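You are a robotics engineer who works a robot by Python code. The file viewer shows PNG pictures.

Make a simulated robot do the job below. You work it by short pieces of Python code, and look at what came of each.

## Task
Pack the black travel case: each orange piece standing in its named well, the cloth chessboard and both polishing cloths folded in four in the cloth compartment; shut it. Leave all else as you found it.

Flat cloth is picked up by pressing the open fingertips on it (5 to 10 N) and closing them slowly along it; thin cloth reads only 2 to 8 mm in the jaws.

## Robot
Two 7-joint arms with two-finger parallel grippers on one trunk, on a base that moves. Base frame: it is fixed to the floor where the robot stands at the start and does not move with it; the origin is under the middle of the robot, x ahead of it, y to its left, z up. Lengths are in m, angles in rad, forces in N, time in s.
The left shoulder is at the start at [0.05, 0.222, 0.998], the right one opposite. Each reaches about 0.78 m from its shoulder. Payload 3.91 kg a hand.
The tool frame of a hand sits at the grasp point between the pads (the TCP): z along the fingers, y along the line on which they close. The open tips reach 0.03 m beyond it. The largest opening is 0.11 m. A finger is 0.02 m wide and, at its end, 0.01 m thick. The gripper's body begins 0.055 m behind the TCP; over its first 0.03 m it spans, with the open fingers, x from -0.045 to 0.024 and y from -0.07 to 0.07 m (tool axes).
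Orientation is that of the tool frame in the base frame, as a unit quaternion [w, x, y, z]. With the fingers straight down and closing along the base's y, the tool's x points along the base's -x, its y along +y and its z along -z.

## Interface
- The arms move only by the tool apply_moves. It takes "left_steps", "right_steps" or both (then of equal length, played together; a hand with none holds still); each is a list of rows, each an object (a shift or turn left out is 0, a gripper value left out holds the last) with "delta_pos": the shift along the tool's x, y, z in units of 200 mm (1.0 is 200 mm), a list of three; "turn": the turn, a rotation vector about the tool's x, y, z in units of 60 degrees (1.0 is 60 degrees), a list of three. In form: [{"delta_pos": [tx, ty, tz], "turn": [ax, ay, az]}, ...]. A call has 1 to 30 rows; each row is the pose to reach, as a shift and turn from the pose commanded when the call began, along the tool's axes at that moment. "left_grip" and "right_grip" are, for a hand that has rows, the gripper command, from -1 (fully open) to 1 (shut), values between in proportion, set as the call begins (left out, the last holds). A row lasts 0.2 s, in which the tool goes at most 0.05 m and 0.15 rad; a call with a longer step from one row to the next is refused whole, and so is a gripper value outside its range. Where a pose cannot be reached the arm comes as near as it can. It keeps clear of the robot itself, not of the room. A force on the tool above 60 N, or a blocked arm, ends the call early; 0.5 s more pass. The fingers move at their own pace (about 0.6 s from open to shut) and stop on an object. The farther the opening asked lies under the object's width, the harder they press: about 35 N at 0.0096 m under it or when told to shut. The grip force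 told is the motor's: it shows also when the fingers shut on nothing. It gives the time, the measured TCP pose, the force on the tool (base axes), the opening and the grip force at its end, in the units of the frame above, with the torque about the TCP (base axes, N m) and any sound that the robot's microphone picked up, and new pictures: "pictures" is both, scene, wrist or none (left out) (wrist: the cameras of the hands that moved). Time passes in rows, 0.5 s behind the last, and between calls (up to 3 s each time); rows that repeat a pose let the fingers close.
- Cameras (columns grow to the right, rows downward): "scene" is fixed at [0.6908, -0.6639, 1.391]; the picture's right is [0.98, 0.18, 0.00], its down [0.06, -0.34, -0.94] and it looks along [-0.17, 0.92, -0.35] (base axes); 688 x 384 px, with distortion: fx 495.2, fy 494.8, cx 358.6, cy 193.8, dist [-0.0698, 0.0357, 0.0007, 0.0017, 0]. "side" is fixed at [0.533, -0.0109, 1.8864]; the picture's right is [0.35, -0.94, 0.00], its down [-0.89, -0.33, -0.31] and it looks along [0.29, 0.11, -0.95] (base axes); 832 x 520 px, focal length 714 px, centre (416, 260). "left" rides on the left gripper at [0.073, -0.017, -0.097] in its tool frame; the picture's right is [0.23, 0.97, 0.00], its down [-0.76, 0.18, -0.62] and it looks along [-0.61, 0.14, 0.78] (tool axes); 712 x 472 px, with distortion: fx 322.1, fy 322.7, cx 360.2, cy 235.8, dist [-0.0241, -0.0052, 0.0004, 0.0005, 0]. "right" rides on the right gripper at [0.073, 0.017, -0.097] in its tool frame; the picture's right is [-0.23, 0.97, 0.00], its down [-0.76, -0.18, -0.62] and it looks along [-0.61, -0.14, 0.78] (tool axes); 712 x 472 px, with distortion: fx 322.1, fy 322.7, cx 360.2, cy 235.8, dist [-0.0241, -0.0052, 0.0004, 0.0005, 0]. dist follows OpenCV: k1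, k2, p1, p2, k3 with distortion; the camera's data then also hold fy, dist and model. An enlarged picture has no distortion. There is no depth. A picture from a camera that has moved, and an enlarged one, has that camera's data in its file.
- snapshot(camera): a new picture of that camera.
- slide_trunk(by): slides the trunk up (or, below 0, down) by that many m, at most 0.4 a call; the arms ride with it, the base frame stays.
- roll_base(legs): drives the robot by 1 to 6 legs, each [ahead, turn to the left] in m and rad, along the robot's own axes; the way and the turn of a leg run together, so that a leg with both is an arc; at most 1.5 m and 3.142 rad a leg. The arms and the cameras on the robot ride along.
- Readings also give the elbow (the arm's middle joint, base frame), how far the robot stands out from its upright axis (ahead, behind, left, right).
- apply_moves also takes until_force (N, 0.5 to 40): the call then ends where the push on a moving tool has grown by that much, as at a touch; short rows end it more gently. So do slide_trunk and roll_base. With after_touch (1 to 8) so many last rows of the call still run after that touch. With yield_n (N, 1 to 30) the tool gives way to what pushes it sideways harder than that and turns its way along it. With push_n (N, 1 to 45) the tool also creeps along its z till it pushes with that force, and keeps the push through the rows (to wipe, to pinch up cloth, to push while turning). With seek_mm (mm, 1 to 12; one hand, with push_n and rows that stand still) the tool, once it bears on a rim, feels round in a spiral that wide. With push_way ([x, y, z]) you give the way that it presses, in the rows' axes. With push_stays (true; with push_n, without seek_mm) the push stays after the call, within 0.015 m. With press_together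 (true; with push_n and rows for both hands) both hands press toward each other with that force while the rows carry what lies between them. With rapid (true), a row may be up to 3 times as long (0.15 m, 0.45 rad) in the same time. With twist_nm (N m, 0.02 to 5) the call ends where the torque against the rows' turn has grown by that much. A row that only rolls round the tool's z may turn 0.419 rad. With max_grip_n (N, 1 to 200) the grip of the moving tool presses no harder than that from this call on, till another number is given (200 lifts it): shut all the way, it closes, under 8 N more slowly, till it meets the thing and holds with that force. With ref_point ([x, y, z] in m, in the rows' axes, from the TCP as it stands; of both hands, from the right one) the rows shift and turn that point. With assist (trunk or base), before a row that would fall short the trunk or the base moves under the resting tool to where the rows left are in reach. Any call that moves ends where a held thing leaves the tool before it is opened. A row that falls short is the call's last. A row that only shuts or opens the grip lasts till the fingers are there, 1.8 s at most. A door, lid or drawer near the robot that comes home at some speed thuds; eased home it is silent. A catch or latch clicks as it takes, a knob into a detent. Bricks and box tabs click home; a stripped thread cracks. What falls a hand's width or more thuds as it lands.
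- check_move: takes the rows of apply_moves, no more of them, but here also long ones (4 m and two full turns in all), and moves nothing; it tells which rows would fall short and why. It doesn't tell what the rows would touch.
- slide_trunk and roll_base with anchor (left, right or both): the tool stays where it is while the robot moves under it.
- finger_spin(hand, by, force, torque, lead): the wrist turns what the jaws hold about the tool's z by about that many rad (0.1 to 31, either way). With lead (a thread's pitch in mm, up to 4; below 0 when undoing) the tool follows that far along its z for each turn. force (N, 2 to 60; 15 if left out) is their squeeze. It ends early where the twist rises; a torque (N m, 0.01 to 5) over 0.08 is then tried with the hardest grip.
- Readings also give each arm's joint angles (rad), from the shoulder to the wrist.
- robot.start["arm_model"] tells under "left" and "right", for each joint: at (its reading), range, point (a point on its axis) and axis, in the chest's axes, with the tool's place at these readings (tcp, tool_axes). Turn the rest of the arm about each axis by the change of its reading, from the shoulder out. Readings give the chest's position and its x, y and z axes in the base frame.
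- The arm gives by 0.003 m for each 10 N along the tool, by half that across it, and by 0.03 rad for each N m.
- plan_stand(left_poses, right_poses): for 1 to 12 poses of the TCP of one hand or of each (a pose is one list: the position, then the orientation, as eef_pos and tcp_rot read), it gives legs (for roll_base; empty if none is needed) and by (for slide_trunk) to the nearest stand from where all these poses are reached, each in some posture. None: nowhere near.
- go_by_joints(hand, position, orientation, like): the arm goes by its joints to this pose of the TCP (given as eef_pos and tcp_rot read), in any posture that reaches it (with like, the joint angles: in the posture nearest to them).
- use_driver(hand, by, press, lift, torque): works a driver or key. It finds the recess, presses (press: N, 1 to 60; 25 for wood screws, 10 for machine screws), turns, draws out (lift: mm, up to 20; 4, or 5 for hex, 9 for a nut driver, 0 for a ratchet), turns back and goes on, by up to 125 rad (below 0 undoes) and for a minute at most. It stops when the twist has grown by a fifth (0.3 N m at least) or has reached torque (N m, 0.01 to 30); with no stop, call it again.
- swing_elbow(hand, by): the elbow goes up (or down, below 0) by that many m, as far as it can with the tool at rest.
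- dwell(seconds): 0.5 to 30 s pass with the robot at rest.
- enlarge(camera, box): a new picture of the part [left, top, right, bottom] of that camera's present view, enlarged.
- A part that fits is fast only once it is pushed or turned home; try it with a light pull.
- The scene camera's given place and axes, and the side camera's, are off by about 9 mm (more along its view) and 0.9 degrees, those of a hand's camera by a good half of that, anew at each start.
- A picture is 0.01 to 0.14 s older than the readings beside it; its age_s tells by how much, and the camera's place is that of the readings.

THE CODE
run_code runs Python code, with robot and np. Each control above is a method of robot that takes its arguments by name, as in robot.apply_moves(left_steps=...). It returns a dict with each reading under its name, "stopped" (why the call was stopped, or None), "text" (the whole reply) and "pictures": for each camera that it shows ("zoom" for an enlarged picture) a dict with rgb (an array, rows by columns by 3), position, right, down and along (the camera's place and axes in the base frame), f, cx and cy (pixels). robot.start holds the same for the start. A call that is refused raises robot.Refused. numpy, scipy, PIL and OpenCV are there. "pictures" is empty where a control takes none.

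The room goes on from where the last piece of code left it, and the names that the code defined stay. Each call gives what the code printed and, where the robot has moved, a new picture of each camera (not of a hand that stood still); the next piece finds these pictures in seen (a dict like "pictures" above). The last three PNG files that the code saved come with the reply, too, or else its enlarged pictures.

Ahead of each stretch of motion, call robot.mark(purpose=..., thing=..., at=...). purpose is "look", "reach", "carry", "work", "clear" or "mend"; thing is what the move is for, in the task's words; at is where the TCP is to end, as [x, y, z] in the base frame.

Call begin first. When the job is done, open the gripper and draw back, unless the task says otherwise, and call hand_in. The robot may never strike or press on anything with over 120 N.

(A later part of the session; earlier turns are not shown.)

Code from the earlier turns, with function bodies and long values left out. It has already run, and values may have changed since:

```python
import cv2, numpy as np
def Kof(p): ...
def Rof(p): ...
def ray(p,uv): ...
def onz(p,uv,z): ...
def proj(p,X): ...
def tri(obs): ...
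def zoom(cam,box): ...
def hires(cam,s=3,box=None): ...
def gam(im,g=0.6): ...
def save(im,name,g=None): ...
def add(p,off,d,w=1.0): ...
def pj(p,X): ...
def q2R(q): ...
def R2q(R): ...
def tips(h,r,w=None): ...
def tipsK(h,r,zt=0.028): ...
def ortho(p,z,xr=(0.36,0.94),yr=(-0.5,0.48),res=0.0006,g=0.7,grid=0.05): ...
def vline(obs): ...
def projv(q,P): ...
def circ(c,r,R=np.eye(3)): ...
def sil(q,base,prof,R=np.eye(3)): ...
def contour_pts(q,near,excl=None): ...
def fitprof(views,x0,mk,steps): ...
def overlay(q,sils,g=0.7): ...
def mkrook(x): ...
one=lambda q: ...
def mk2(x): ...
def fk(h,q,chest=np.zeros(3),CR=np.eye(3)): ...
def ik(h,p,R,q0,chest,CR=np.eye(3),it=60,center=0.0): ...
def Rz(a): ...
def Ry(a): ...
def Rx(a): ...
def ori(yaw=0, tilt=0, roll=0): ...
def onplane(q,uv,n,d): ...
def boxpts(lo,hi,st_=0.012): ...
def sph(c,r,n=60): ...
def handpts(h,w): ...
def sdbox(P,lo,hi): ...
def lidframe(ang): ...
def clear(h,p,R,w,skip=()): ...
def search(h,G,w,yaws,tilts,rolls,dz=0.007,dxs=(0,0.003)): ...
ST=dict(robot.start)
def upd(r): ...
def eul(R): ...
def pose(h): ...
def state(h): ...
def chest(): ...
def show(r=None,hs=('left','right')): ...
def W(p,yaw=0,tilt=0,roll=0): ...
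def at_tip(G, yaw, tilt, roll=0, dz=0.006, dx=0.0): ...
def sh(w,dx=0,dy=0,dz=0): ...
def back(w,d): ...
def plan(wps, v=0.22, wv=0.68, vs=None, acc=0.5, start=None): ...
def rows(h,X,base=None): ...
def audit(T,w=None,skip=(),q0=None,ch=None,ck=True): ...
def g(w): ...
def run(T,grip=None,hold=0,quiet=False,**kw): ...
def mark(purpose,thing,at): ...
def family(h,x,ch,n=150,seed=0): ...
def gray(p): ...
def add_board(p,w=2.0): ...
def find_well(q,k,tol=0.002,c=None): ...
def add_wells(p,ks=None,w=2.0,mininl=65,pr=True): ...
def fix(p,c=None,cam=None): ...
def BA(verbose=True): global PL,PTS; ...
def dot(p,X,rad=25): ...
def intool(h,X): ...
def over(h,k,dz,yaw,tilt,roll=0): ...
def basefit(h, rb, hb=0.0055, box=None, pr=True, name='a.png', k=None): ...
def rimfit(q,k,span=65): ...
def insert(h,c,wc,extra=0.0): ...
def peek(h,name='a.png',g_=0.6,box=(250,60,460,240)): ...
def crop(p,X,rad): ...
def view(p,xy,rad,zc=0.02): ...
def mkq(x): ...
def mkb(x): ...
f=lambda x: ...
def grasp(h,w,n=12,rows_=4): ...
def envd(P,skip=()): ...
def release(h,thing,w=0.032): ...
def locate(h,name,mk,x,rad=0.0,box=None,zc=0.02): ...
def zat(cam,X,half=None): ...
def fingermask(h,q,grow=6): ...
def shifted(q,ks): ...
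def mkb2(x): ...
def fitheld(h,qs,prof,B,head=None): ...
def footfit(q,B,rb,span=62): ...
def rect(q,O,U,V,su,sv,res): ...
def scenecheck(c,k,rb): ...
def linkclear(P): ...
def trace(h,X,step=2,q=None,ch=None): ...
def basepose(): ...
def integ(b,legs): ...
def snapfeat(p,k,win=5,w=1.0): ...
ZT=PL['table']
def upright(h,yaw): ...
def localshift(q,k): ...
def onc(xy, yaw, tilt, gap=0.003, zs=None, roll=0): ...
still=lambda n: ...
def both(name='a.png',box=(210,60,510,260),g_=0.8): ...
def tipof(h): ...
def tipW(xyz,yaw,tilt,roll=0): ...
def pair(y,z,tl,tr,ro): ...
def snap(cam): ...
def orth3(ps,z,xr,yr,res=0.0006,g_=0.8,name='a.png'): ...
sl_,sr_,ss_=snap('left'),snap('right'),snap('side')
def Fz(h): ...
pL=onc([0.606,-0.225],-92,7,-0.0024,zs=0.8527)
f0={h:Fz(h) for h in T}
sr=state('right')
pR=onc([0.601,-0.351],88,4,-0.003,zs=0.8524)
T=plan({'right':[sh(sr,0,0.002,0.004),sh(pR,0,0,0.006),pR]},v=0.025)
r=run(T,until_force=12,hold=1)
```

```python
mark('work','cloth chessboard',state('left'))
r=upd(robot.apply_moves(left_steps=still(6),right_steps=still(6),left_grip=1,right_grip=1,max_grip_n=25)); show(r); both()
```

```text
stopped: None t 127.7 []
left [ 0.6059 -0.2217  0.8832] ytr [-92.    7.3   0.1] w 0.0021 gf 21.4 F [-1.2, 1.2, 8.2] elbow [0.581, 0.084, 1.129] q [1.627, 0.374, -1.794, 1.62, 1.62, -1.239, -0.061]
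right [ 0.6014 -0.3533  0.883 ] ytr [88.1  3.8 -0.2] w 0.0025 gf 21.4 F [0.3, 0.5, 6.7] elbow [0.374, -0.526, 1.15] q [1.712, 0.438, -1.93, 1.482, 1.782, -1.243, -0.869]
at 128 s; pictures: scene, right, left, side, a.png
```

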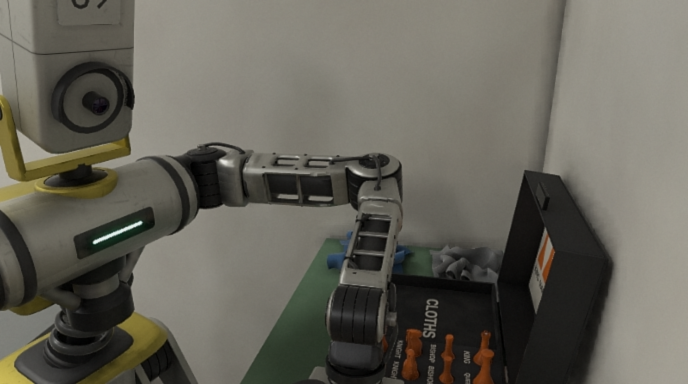

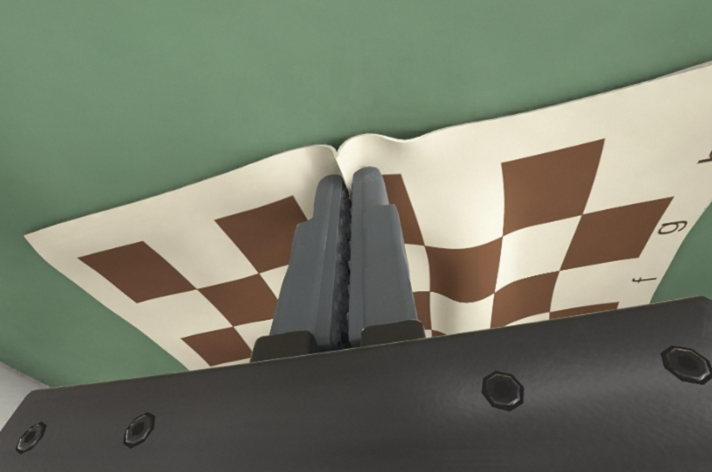

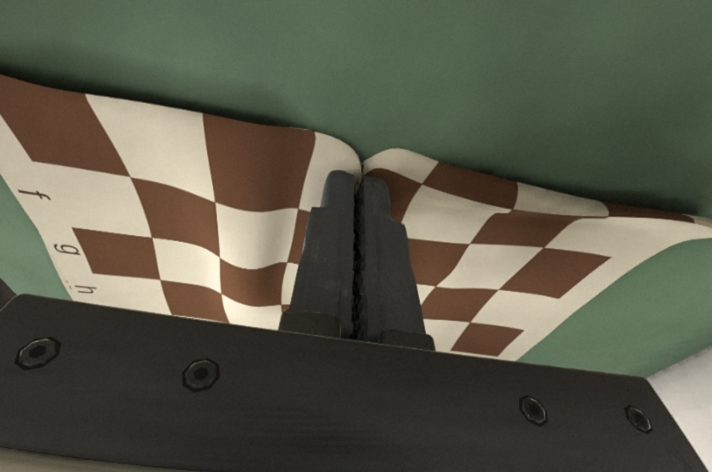

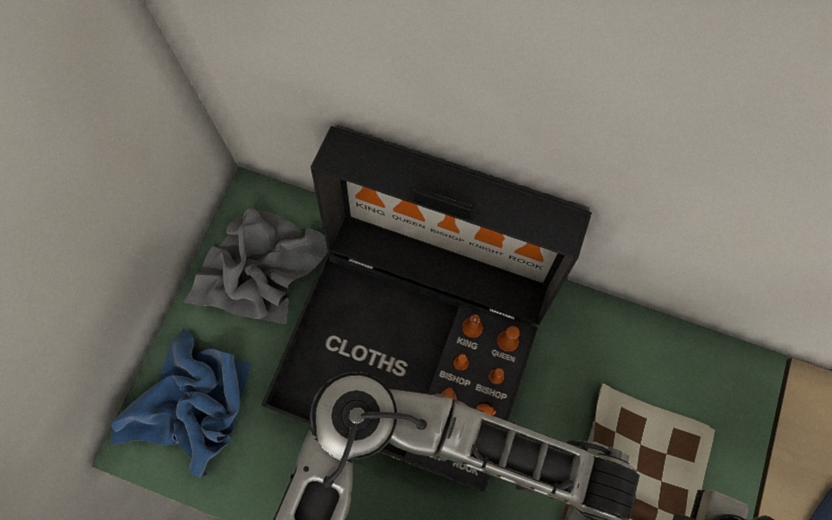

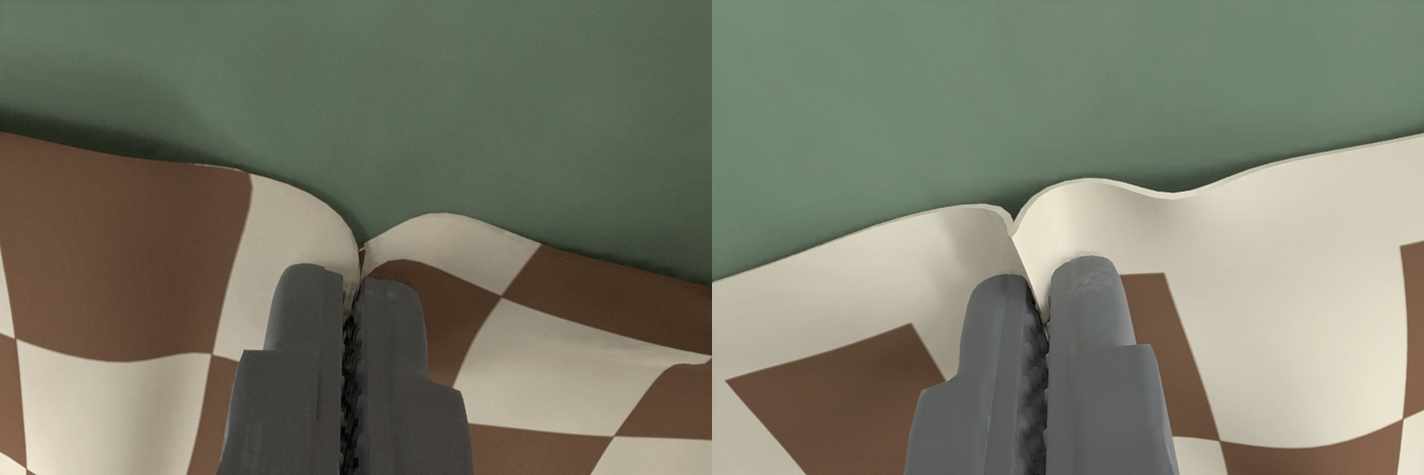

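```python
tL,tR=tipof('left'),tipof('right'); print(tL,tR,np.linalg.norm(tL-tR))
sl,sr=state('left'),state('right')
T=plan({'left':[sh(sl,0,0,0.06)],'right':[sh(sr,0,0,0.06)]},v=0.07,acc=0.2); r=run(T)
both(box=(150,0,570,280))
```

```text
[ 0.6058 -0.2247  0.8594] [ 0.6015 -0.3517  0.8591] 0.1270328234869052
stopped: None t 129.4 []
left [ 0.6061 -0.2218  0.9418] ytr [-92.    7.3   0.1] w 0.0021 gf 21.7 F [-1.0, 1.3, 0.1] elbow [0.578, 0.088, 1.158] q [1.728, 0.386, -1.731, 1.632, 1.716, -1.335, -0.068]
right [ 0.6008 -0.3532  0.9395] ytr [88.2  3.9  0.1] w 0.0024 gf 21.6 F [-2.2, 0.2, 0.0] elbow [0.367, -0.529, 1.173] q [1.796, 0.457, -1.861, 1.496, 1.843, -1.36, -0.873]
at 130 s; pictures: scene, right, left, side, a.png
```

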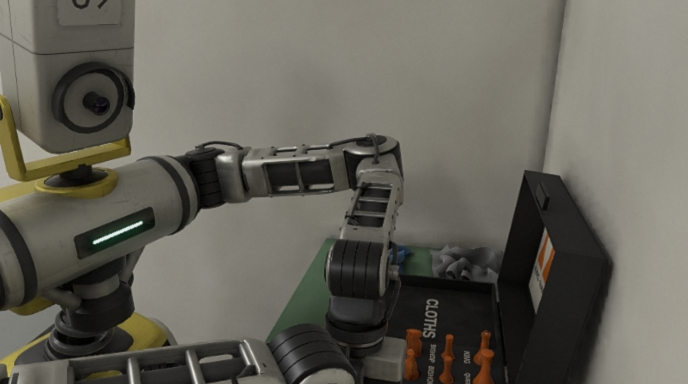

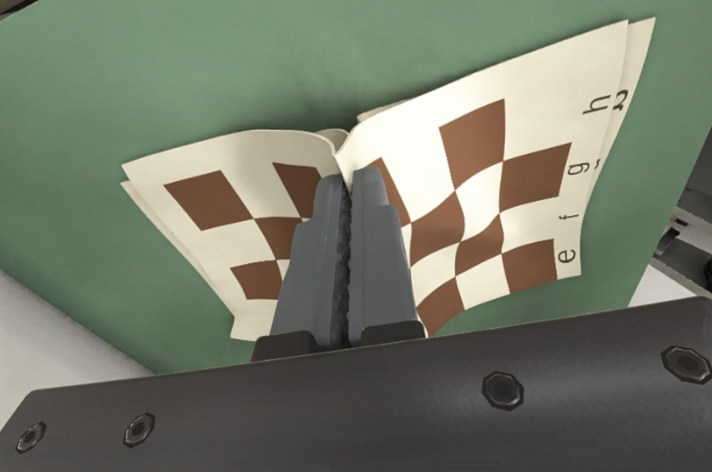

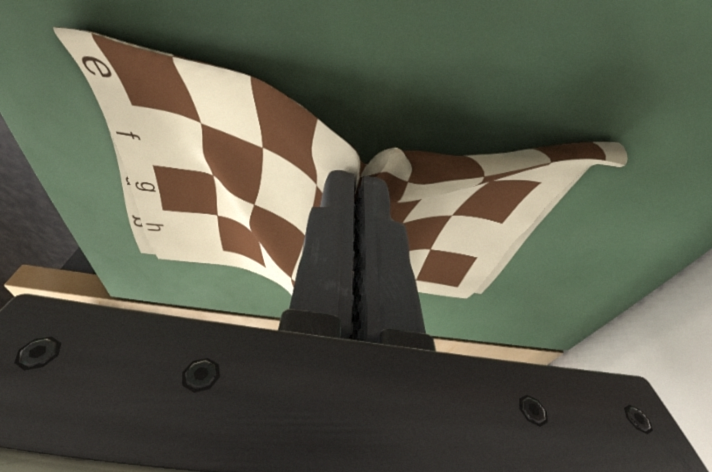

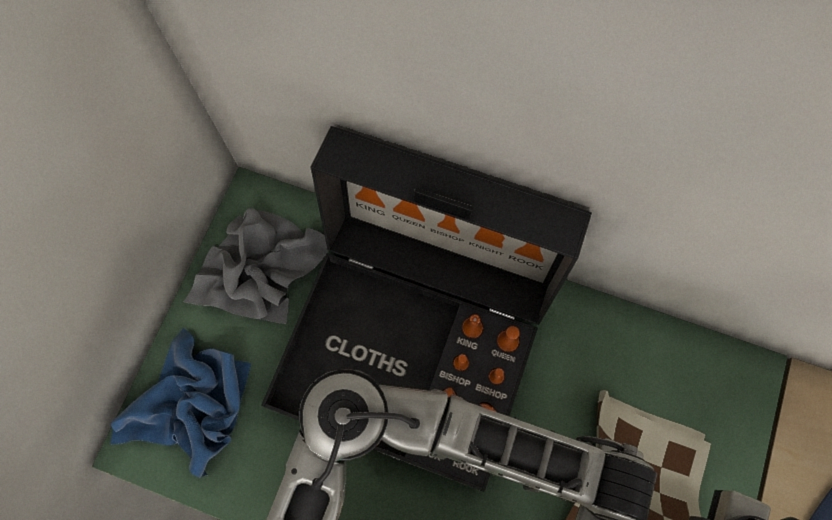

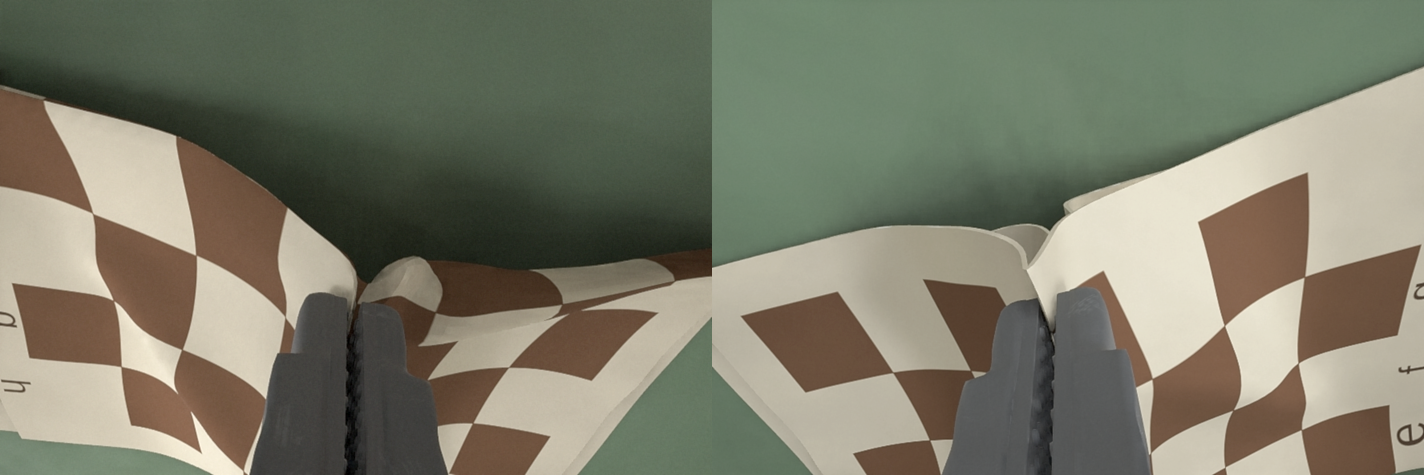

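```python
z=zoom('right',[280,70,440,177]); save(z['rgb'],'a.png',1.0); zr=z; zr['cam']='right'
z=zoom('left',[290,110,450,217]); save(z['rgb'],'b.png',0.6)
sl_,sr_,ss_=snap('left'),snap('right'),snap('side')
orth3([sl_,sr_,ss_],ZT+0.003,(0.42,0.80),(-0.42,-0.16),0.0005,name='c.png')
```

```text
at 130 s; pictures: a.png, b.png, c.png
```

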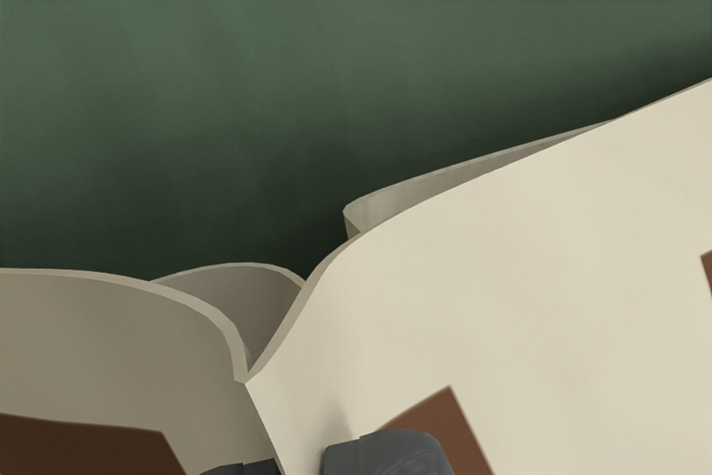

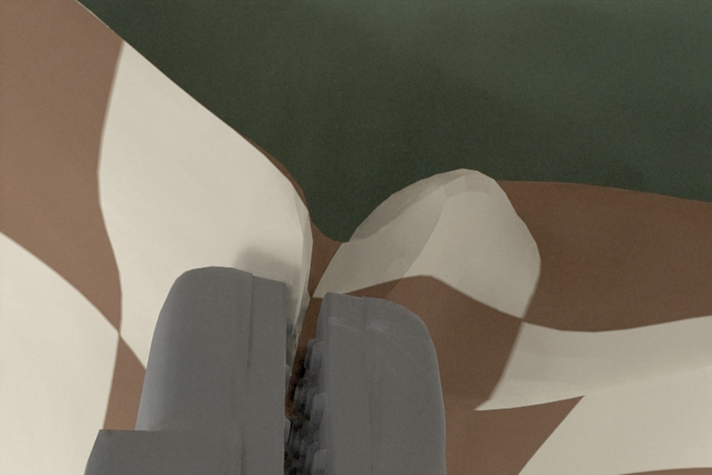

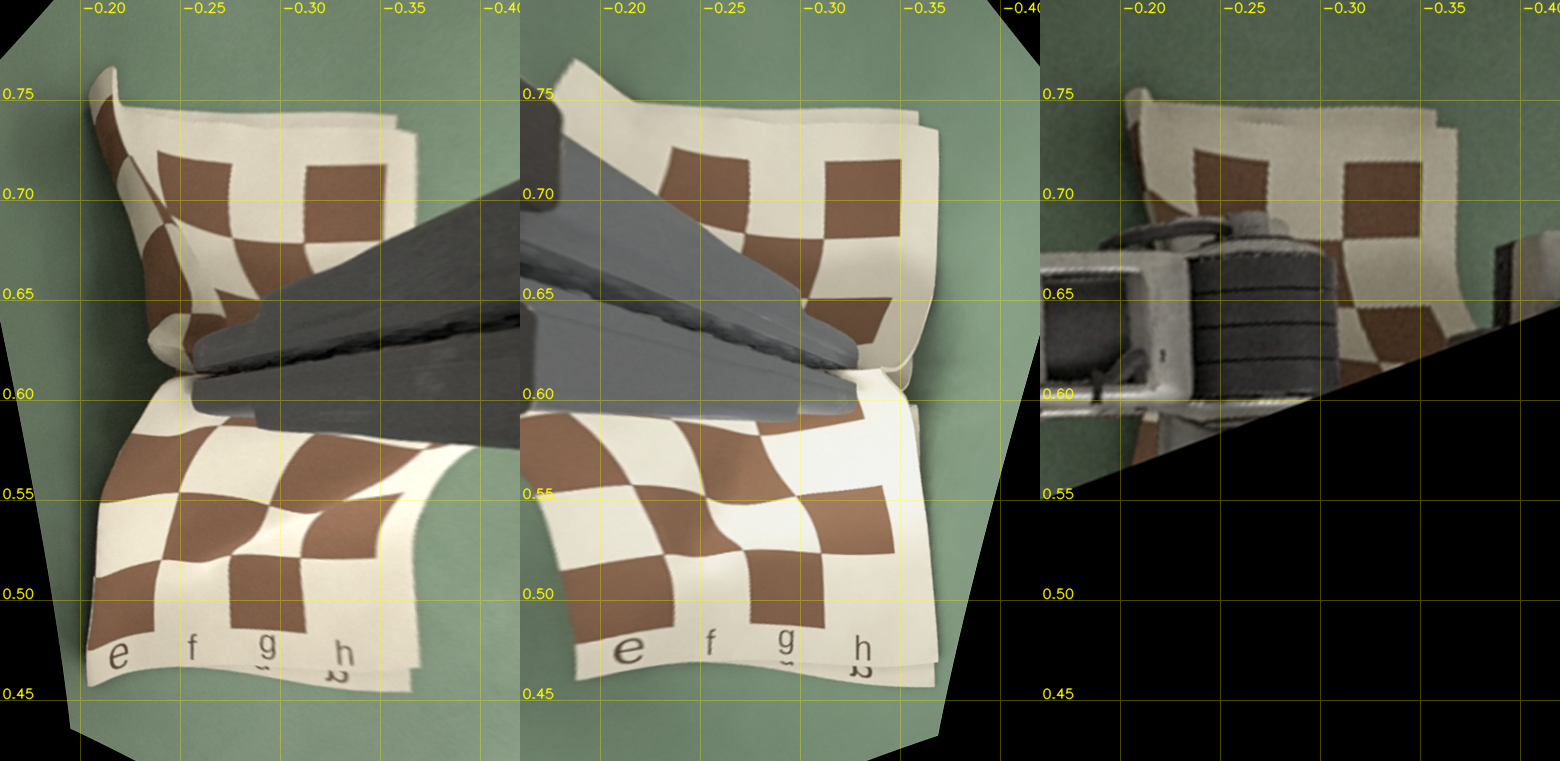

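```python
sl,sr=state('left'),state('right')
pR=onc([0.600,-0.344],88,5,-0.0028,zs=0.8524); eL=sh(sl,0,0,-0.02)+[0,0,0,0,2,0]
T=plan({'left':[sh(sl,0,0,-0.006),sh(eL,0,0,0.002),eL],'right':[sh(sr,0,0.002,-0.012),sh(pR,0,0,0.012),pR]},vs=[0.04,0.06,0.02]); audit(T,0.066,skip=('table',))
f0={h:Fz(h) for h in T}
mark('mend','cloth chessboard',pR); r=run(T,grip={'right':0.066},hold=1); print({h:round(Fz(h)-f0[h],1) for h in f0})
both(box=(150,0,570,280))
```

```text
left 8 rows {'f': ('case', 0.1253), 'b': ('rook1', 0.1003), 'arm': ('rook1', 0.164)} ikerr 0.0001 q [ 1.69  0.41 -1.75  1.65  1.68 -1.27 -0.06] elbow [0.579 0.094 1.147]
right 8 rows {'f': ('shorts', 0.1027), 'b': ('shorts', 0.0917), 'arm': ('shorts', 0.173)} ikerr 0.0002 q [ 1.69  0.44 -1.91  1.49  1.78 -1.24 -0.86] elbow [ 0.374 -0.527  1.144]
hand gap 0.051
check: every row is in reach
stopped: None t 131.5 []
left [ 0.6063 -0.2216  0.9215] ytr [-92.2   9.2   0.1] w 0.0021 gf 21.0 F [0.4, 1.1, 4.2] elbow [0.579, 0.093, 1.146] q [1.682, 0.405, -1.742, 1.648, 1.674, -1.276, -0.07]
right [ 0.6006 -0.347   0.8831] ytr [87.7  5.2 -0.1] w 0.0661 gf 0.1 F [-2.2, 0.3, 8.4] elbow [0.374, -0.527, 1.145] q [1.693, 0.442, -1.904, 1.485, 1.782, -1.244, -0.86]
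{'left': 4.1, 'right': 8.4}
at 132 s; pictures: scene, right, left, side, a.png
```

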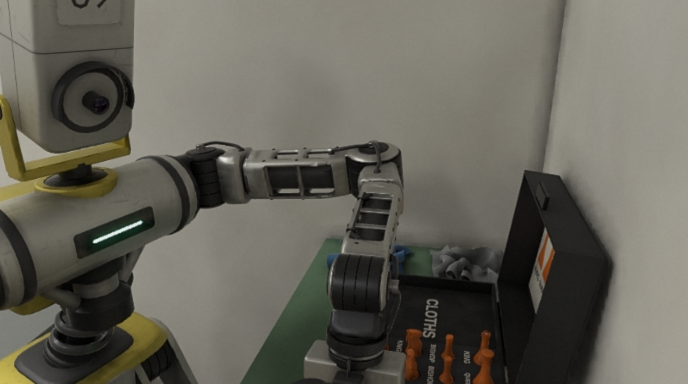

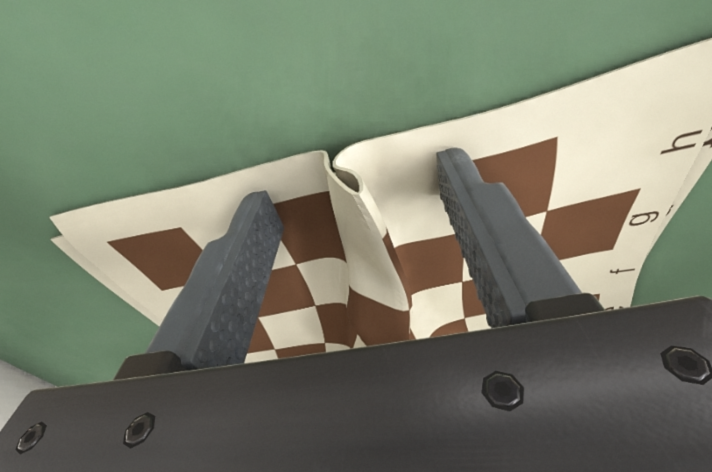

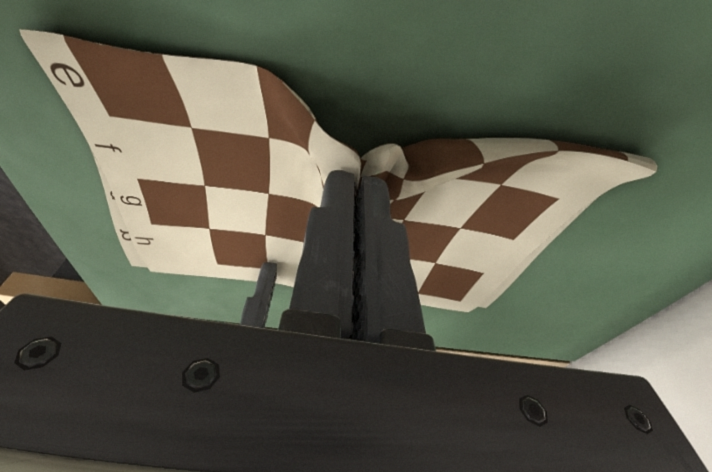

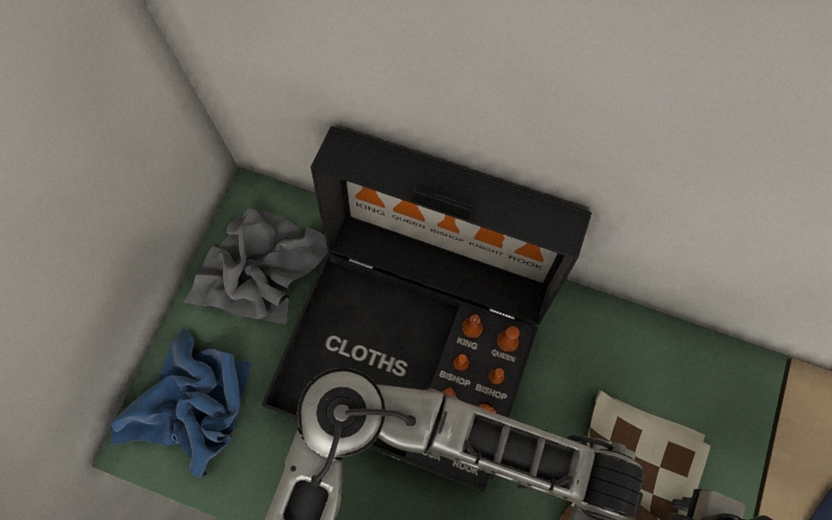

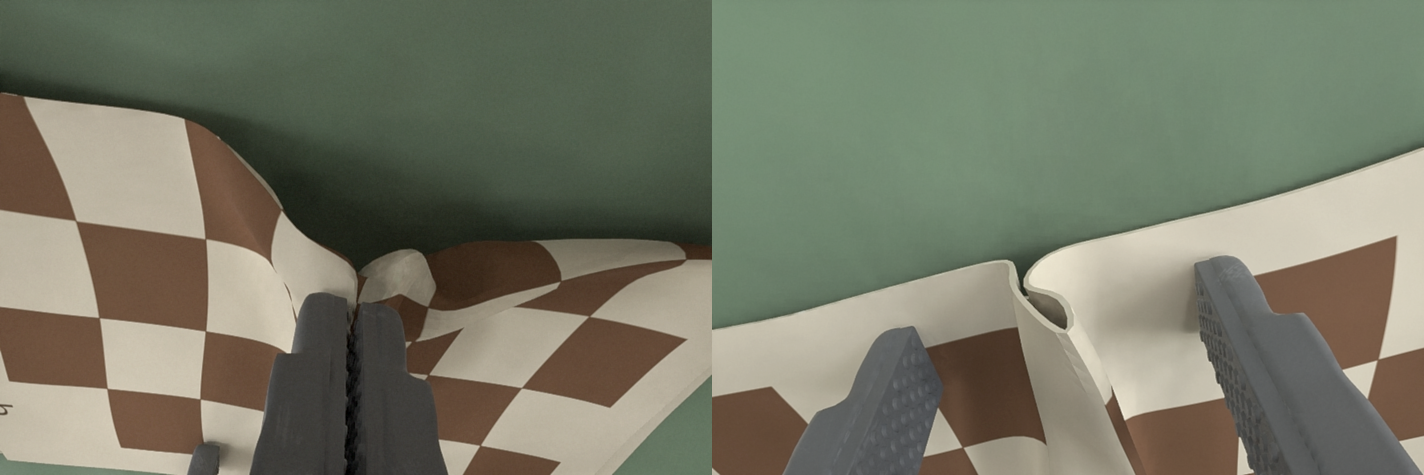

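```python
sr=state('right'); e=sh(sr,0.003,0,0.0048)
r=run({'right':np.array([e,e])},quiet=True)
r=upd(robot.apply_moves(right_steps=still(6),right_grip=1,max_grip_n=25)); show(r); both(box=(150,0,570,280))
```

```text
stopped: None t 135.5 []
left [ 0.6067 -0.2218  0.9212] ytr [-92.2   9.2   0.1] w 0.0021 gf 22.1 F [0.4, 1.5, 4.1] elbow [0.579, 0.093, 1.145] q [1.682, 0.405, -1.742, 1.648, 1.674, -1.278, -0.07]
right [ 0.6031 -0.3466  0.8848] ytr [87.8  5.2  0.1] w 0.0043 gf 21.5 F [-0.3, 1.2, 0.3] elbow [0.375, -0.526, 1.145] q [1.695, 0.435, -1.897, 1.475, 1.785, -1.253, -0.866]
at 136 s; pictures: scene, right, side, a.png
```

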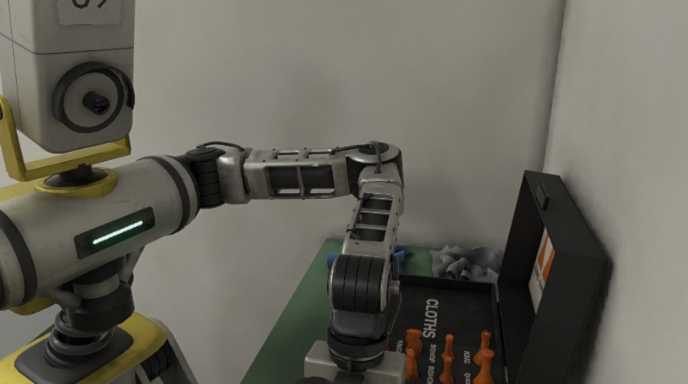

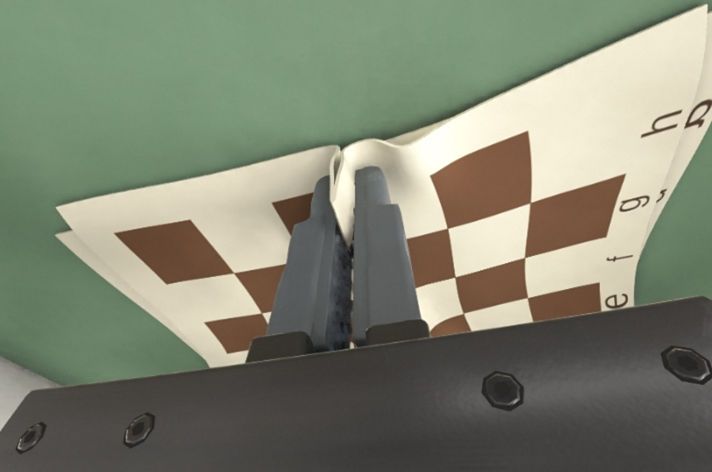

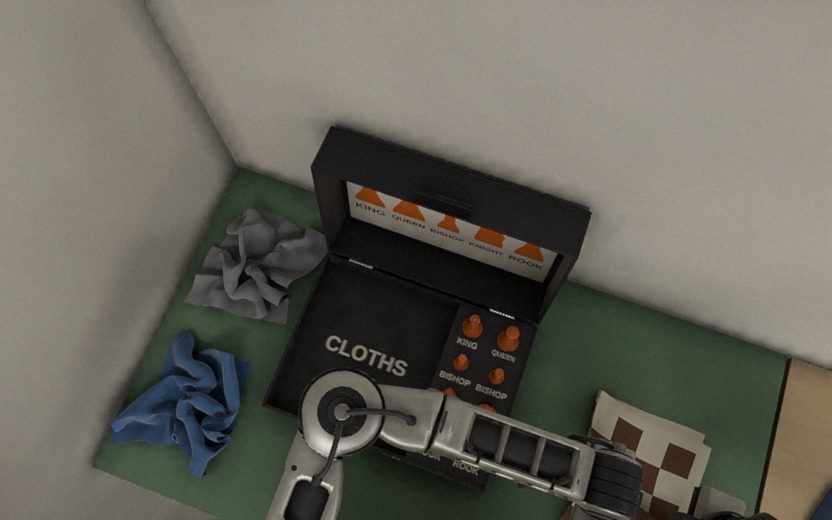

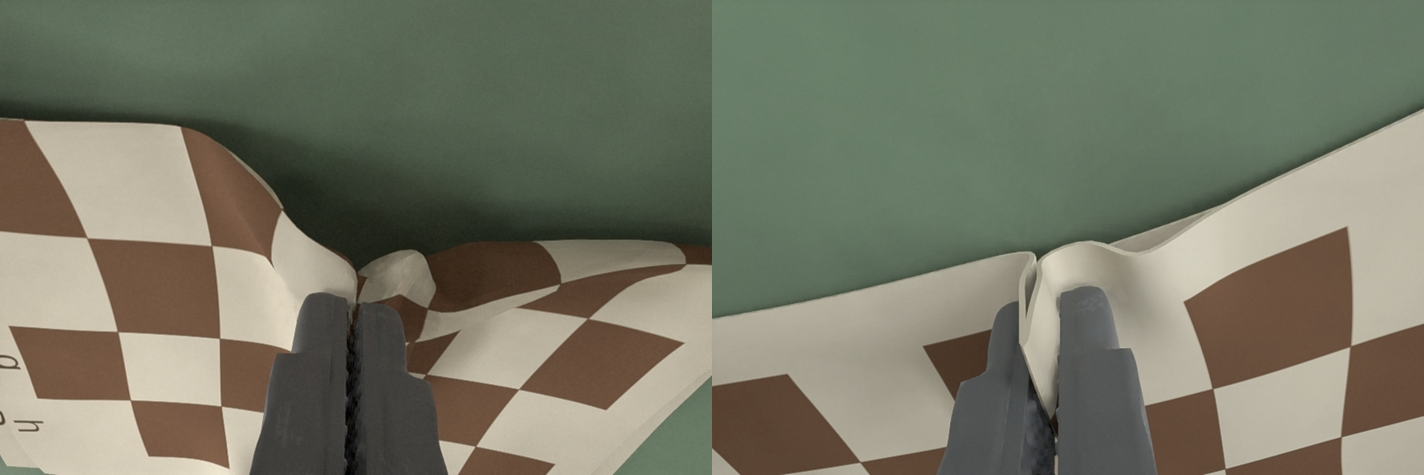

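```python
sl=state('left'); pL=onc([0.606,-0.230],-92,8,0.0025,zs=0.8524)
T=plan({'left':[sh(sl,0,-0.002,-0.012),sh(pL,0,0,0.008),pL]},vs=[0.04,0.05,0.025])
mark('mend','cloth chessboard',pL); r=run(T,grip={'left':0.056}); show(None,('right',))
both(box=(150,0,570,280))
```

```text
stopped: None t 136.9 []
left [ 0.6057 -0.2258  0.8865] ytr [-92.1   8.1  -0.2] w 0.0564 gf 0.1 F [-1.6, 1.8, 4.6] elbow [0.581, 0.084, 1.127] q [1.62, 0.374, -1.775, 1.614, 1.621, -1.243, -0.065]
right [ 0.6031 -0.3465  0.8848] ytr [87.8  5.2  0.1] w 0.0043 gf 21.5 F [-0.1, 1.3, 0.5] elbow [0.375, -0.526, 1.145] q [1.695, 0.435, -1.897, 1.475, 1.785, -1.253, -0.866]
at 137 s; pictures: scene, left, side, a.png
```

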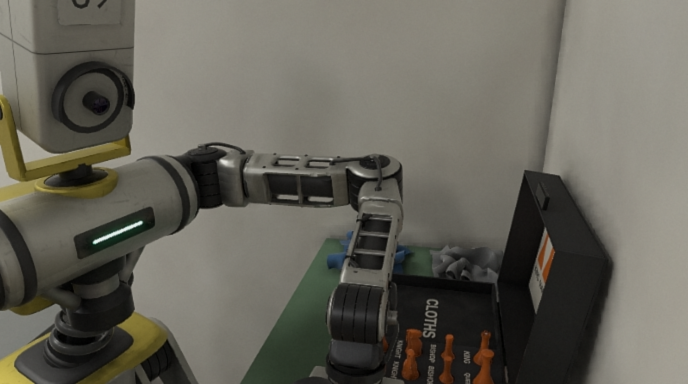

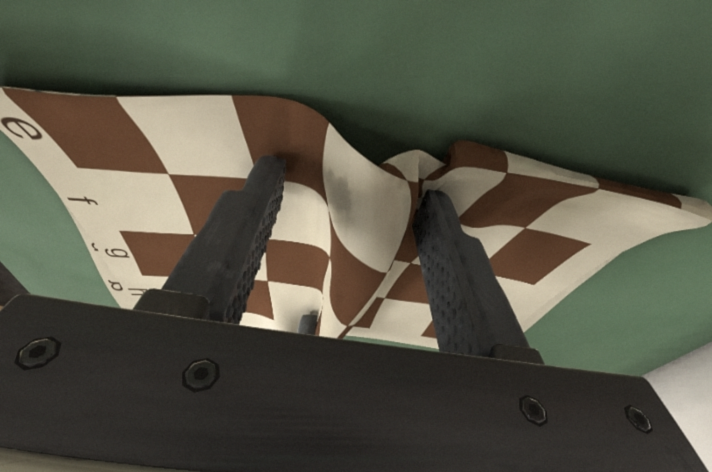

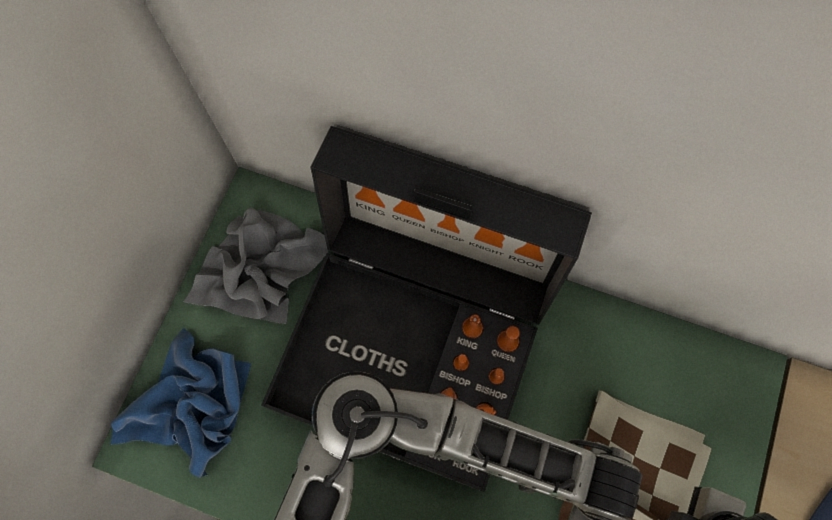

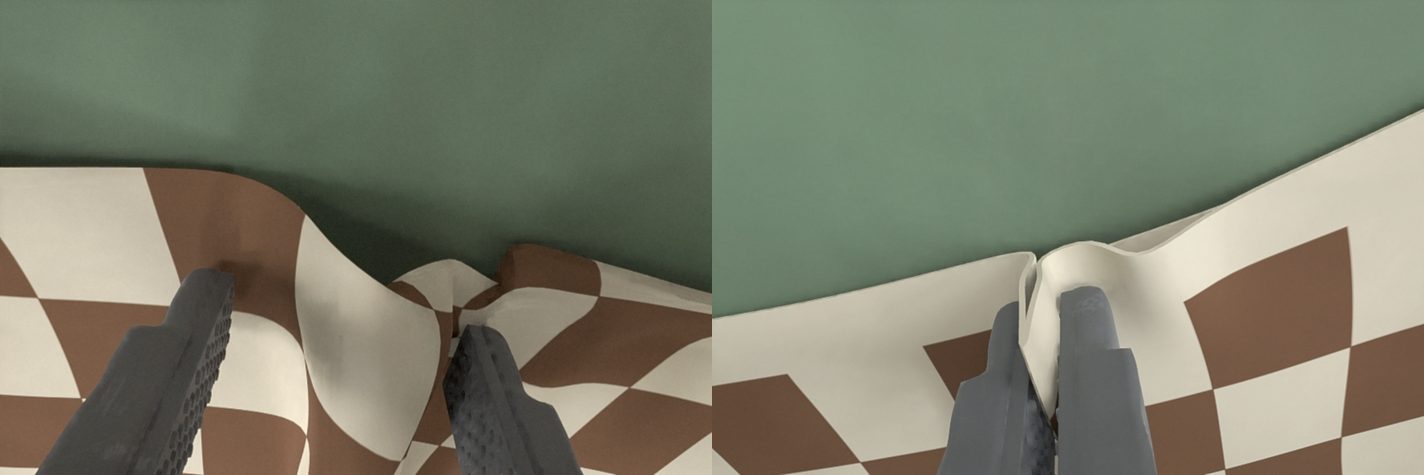

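```python
import inspect
print(state('left'),state('right'),basepose(),chest())
p=snap('left'); save(p['rgb'],'a.png')
p=snap('scene'); save(p['rgb'],'b.png')
p=snap('side'); save(p['rgb'],'c.png')
```

```text
[  0.6057  -0.2258   0.8865 -92.1252   8.1167  -0.1743] [ 0.6031 -0.3465  0.8848 87.8151  5.1848  0.0989] [ 0.1664 -0.1103 -0.3141] (array([ 0.1664, -0.1103,  1.1177]), array([[ 0.9511,  0.309 ,  0.    ],
       [-0.309 ,  0.9511,  0.    ],
       [ 0.    ,  0.    ,  1.    ]]))
<lambda> (n)
at 137 s; pictures: a.png, b.png, c.png
```

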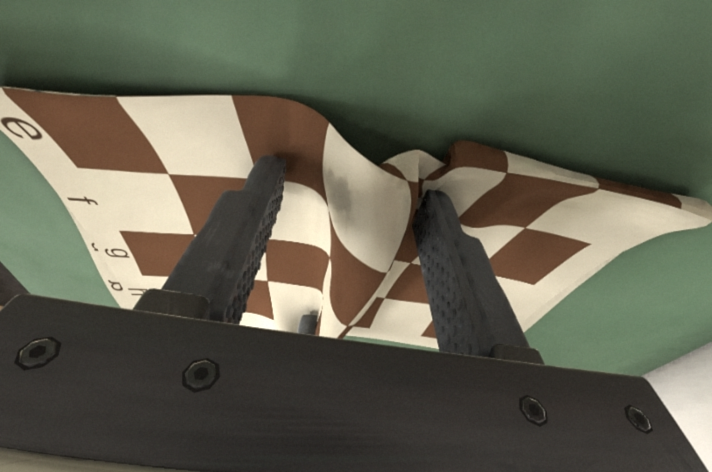

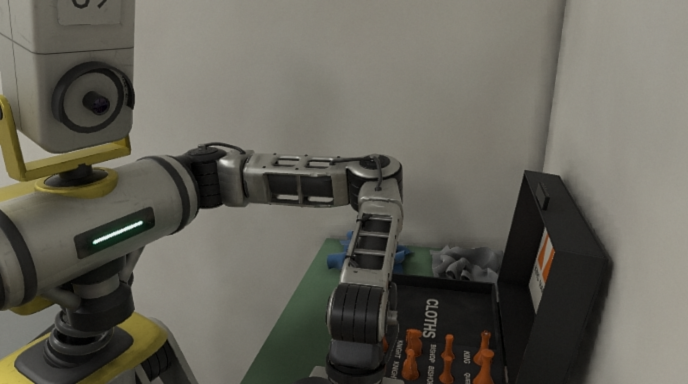

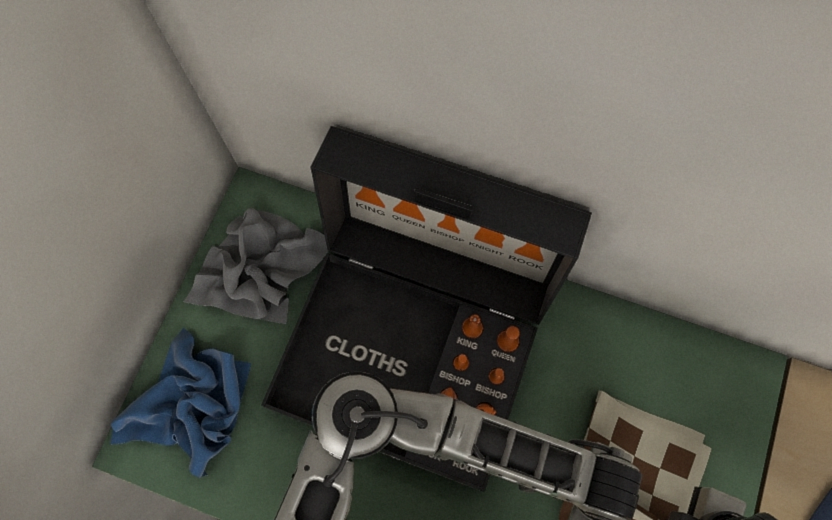

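```python
peek('left')
```

```text
at 137 s; pictures: a.png
```

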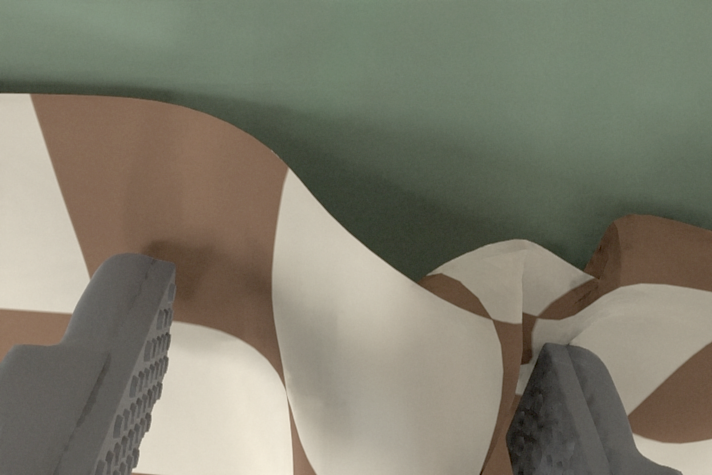

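```python
s=state('left'); t=sh(s,dx=0.002,dz=-0.001)
mark('mend','cloth chessboard',t)
r=run({'left':np.array([t]*6)},grip={'left':0.0},max_grip_n=25)
both()
```

```text
stopped: None t 138.6 []
left [ 0.6081 -0.2255  0.8857] ytr [-92.2   8.2  -0.2] w 0.0079 gf 15.0 F [-2.4, 1.1, 5.2] elbow [0.581, 0.084, 1.127] q [1.616, 0.374, -1.773, 1.606, 1.621, -1.241, -0.073]
at 139 s; pictures: scene, left, side, a.png
```

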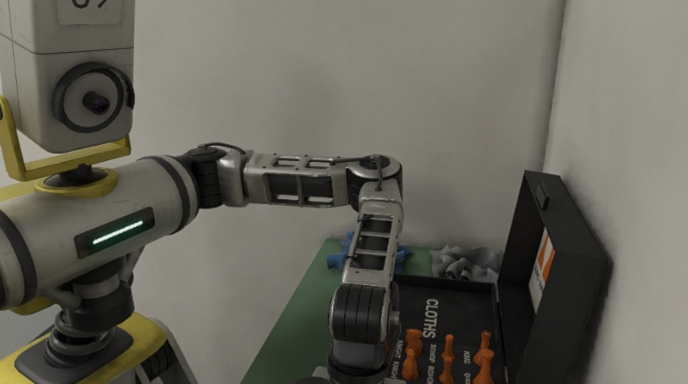

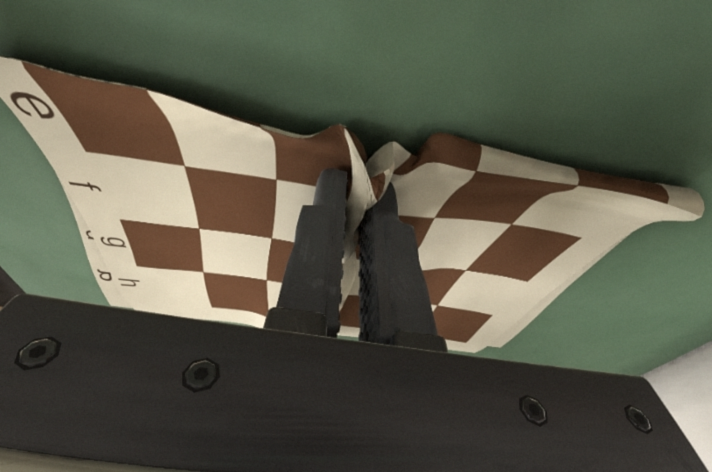

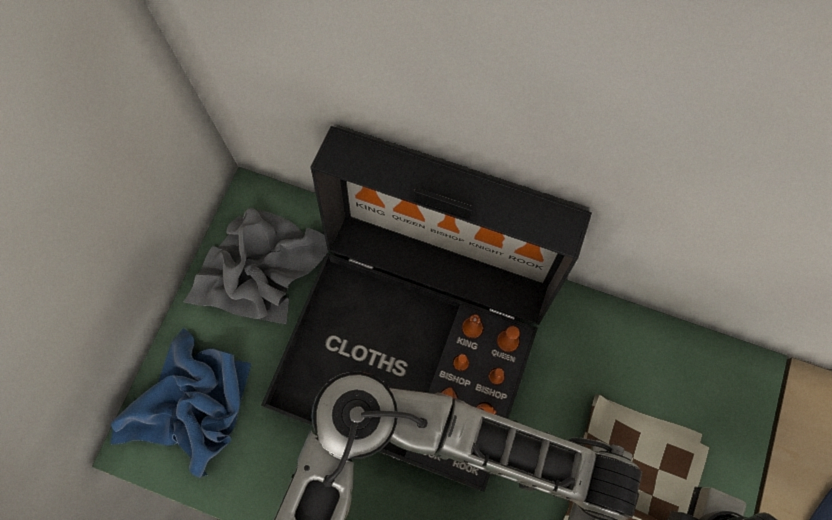

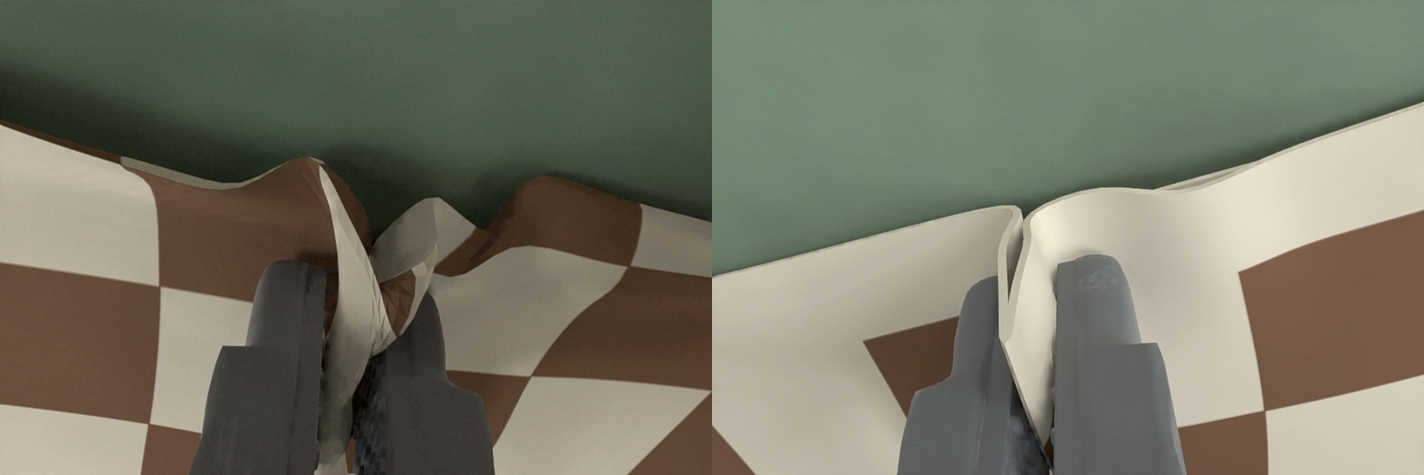

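```python
sl,sr=state('left'),state('right')
T=plan({'left':[sh(sl,dz=0.12),sh(sl,dx=-0.002,dz=0.232)],'right':[sh(sr,dz=0.12),sh(sr,dx=0.002,dz=0.233)]},v=0.14)
qq=audit(T,w=0.008,skip=('table',))
def chest_at(b,z): 
    return np.array([b[0],b[1],z]),Rz(np.degrees(b[2]))
def ride(x,b0,b1):
    d=b1[2]-b0[2]; R=Rz(np.degrees(d)); p=R@(x[:3]-np.r_[b0[:2],0])+np.r_[b1[:2],0]
    return np.r_[p,x[3]+np.degrees(d),x[4],x[5]]
b0=basepose()
for hd in (0.0,0.12,0.25):
    b1=np.r_[b0[:2],hd]; st={h:ride(T[h][-1],b0,b1) for h in T}
    wp={'left':[],'right':[]}
    for (x,z,ro) in [(0.72,1.085,15),(0.765,1.02,25),(0.76,0.99,30),(0.69,0.925,32),(0.635,0.868,35)]:
        wp['left'].append(tipW([x,0.189,z],-90,8,ro)); wp['right'].append(tipW([x,0.074,z],90,5,-ro))
    T2=plan(wp,v=0.15,start=st)
    print('heading',hd,{h:st[h].round(3) for h in st})
    audit(T2,w=0.008,skip=('table',),q0=qq,ch=chest_at(b1,1.118),ck=False)
```

```text
left 10 rows {'f': ('case', 0.1251), 'b': ('rook1', 0.0854), 'arm': ('rook1', 0.147)} ikerr 0.0 q [ 1.98  0.33 -1.53  1.42  1.96 -1.66 -0.15] elbow [0.557 0.077 1.234]
right 10 rows {'f': ('shorts', 0.106), 'b': ('shorts', 0.109), 'arm': ('shorts', 0.188)} ikerr 0.0 q [ 2.05  0.37 -1.7   1.25  2.06 -1.7  -0.95] elbow [ 0.358 -0.501  1.247]
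hand gap 0.045
check: every row is in reach
heading 0.0 {'left': array([  0.62 ,  -0.084,   1.118, -74.212,   8.193,  -0.248]), 'right': array([  0.657,  -0.199,   1.118, 105.813,   5.185,   0.099])}
left 22 rows {'f': ('case', 0.0002), 'b': ('case', 0.0227), 'arm': ('leftwall', -0.028)} ikerr 0.0001 q [ 1.46  1.36 -1.73  2.11  1.01 -0.84 -0.66] elbow [0.297 0.399 1.106]
right 22 rows {'f': ('case', 0.0006), 'b': ('case', 0.0244), 'arm': ('rook2', 0.118)} ikerr 0.0559 q [ 1.52 -0.3  -1.78  1.28  0.95 -1.32  0.13] elbow [ 0.495 -0.227  1.101]
hand gap 0.043
heading 0.12 {'left': array([  0.614,  -0.03 ,   1.118, -67.336,   8.193,  -0.248]), 'right': array([  0.664,  -0.14 ,   1.118, 112.689,   5.185,   0.099])}
left 20 rows {'f': ('case', 0.0002), 'b': ('case', 0.0227), 'arm': ('leftwall', -0.024)} ikerr 0.0002 q [ 1.47  1.16 -1.71  2.01  1.04 -0.85 -0.69] elbow [0.293 0.395 1.101]
right 20 rows {'f': ('case', 0.0006), 'b': ('case', 0.0244), 'arm': ('rook2', 0.118)} ikerr 0.0115 q [ 1.62 -0.17 -1.88  1.41  1.04 -1.3   0.27] elbow [ 0.522 -0.221  1.127]
hand gap 0.042
heading 0.25 {'left': array([  0.599,   0.027,   1.118, -59.888,   8.193,  -0.248]), 'right': array([  0.663,  -0.075,   1.118, 120.137,   5.185,   0.099])}
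left 19 rows {'f': ('case', 0.0002), 'b': ('case', 0.0227), 'arm': ('leftwall', -0.016)} ikerr 0.0001 q [ 1.49  0.95 -1.72  1.89  1.09 -0.84 -0.74] elbow [0.286 0.387 1.099]
right 19 rows {'f': ('case', 0.0006), 'b': ('case', 0.0244), 'arm': ('rook2', 0.118)} ikerr 0.0002 q [ 1.93 -0.17 -2.22  1.54  1.31 -1.04  0.51] elbow [ 0.521 -0.181  1.209]
hand gap 0.041
at 139 s; pictures: scene, side
```

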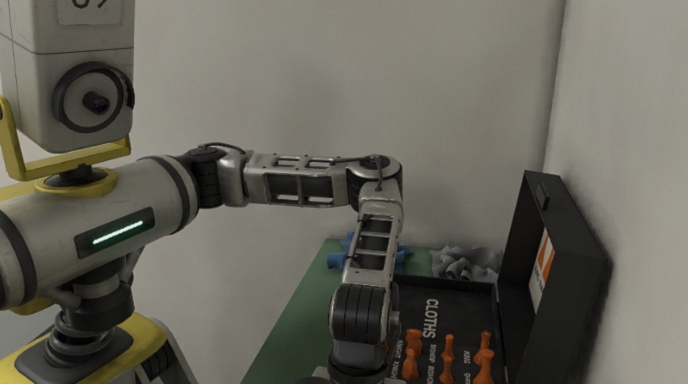

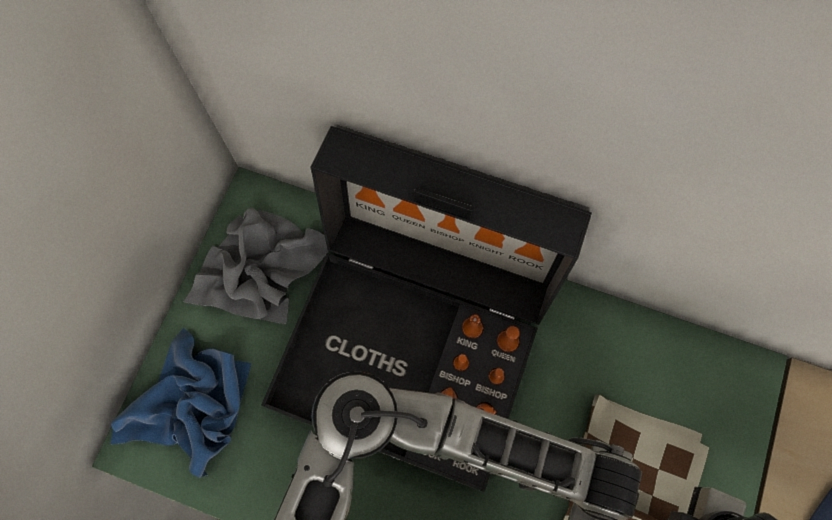

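```python
mark('work','cloth chessboard',T['left'][-1])
r=run(T,hold=1)
save(hires('scene',2,None)['rgb'] if False else snap('scene')['rgb'],'b.png',0.8)
```

```text
stopped: None t 141.0 []
left [ 0.6044 -0.2268  1.1179] ytr [-92.2   8.3  -0. ] w 0.0036 gf 21.3 F [-1.2, -0.5, 1.6] elbow [0.557, 0.076, 1.236] q [1.988, 0.325, -1.534, 1.422, 1.965, -1.648, -0.145]
right [ 0.6041 -0.3465  1.1174] ytr [87.8  5.2  0.1] w 0.0043 gf 21.6 F [-2.0, 0.9, -1.1] elbow [0.358, -0.503, 1.246] q [2.044, 0.379, -1.693, 1.262, 2.051, -1.705, -0.941]
at 141 s; pictures: scene, right, left, side, b.png
```

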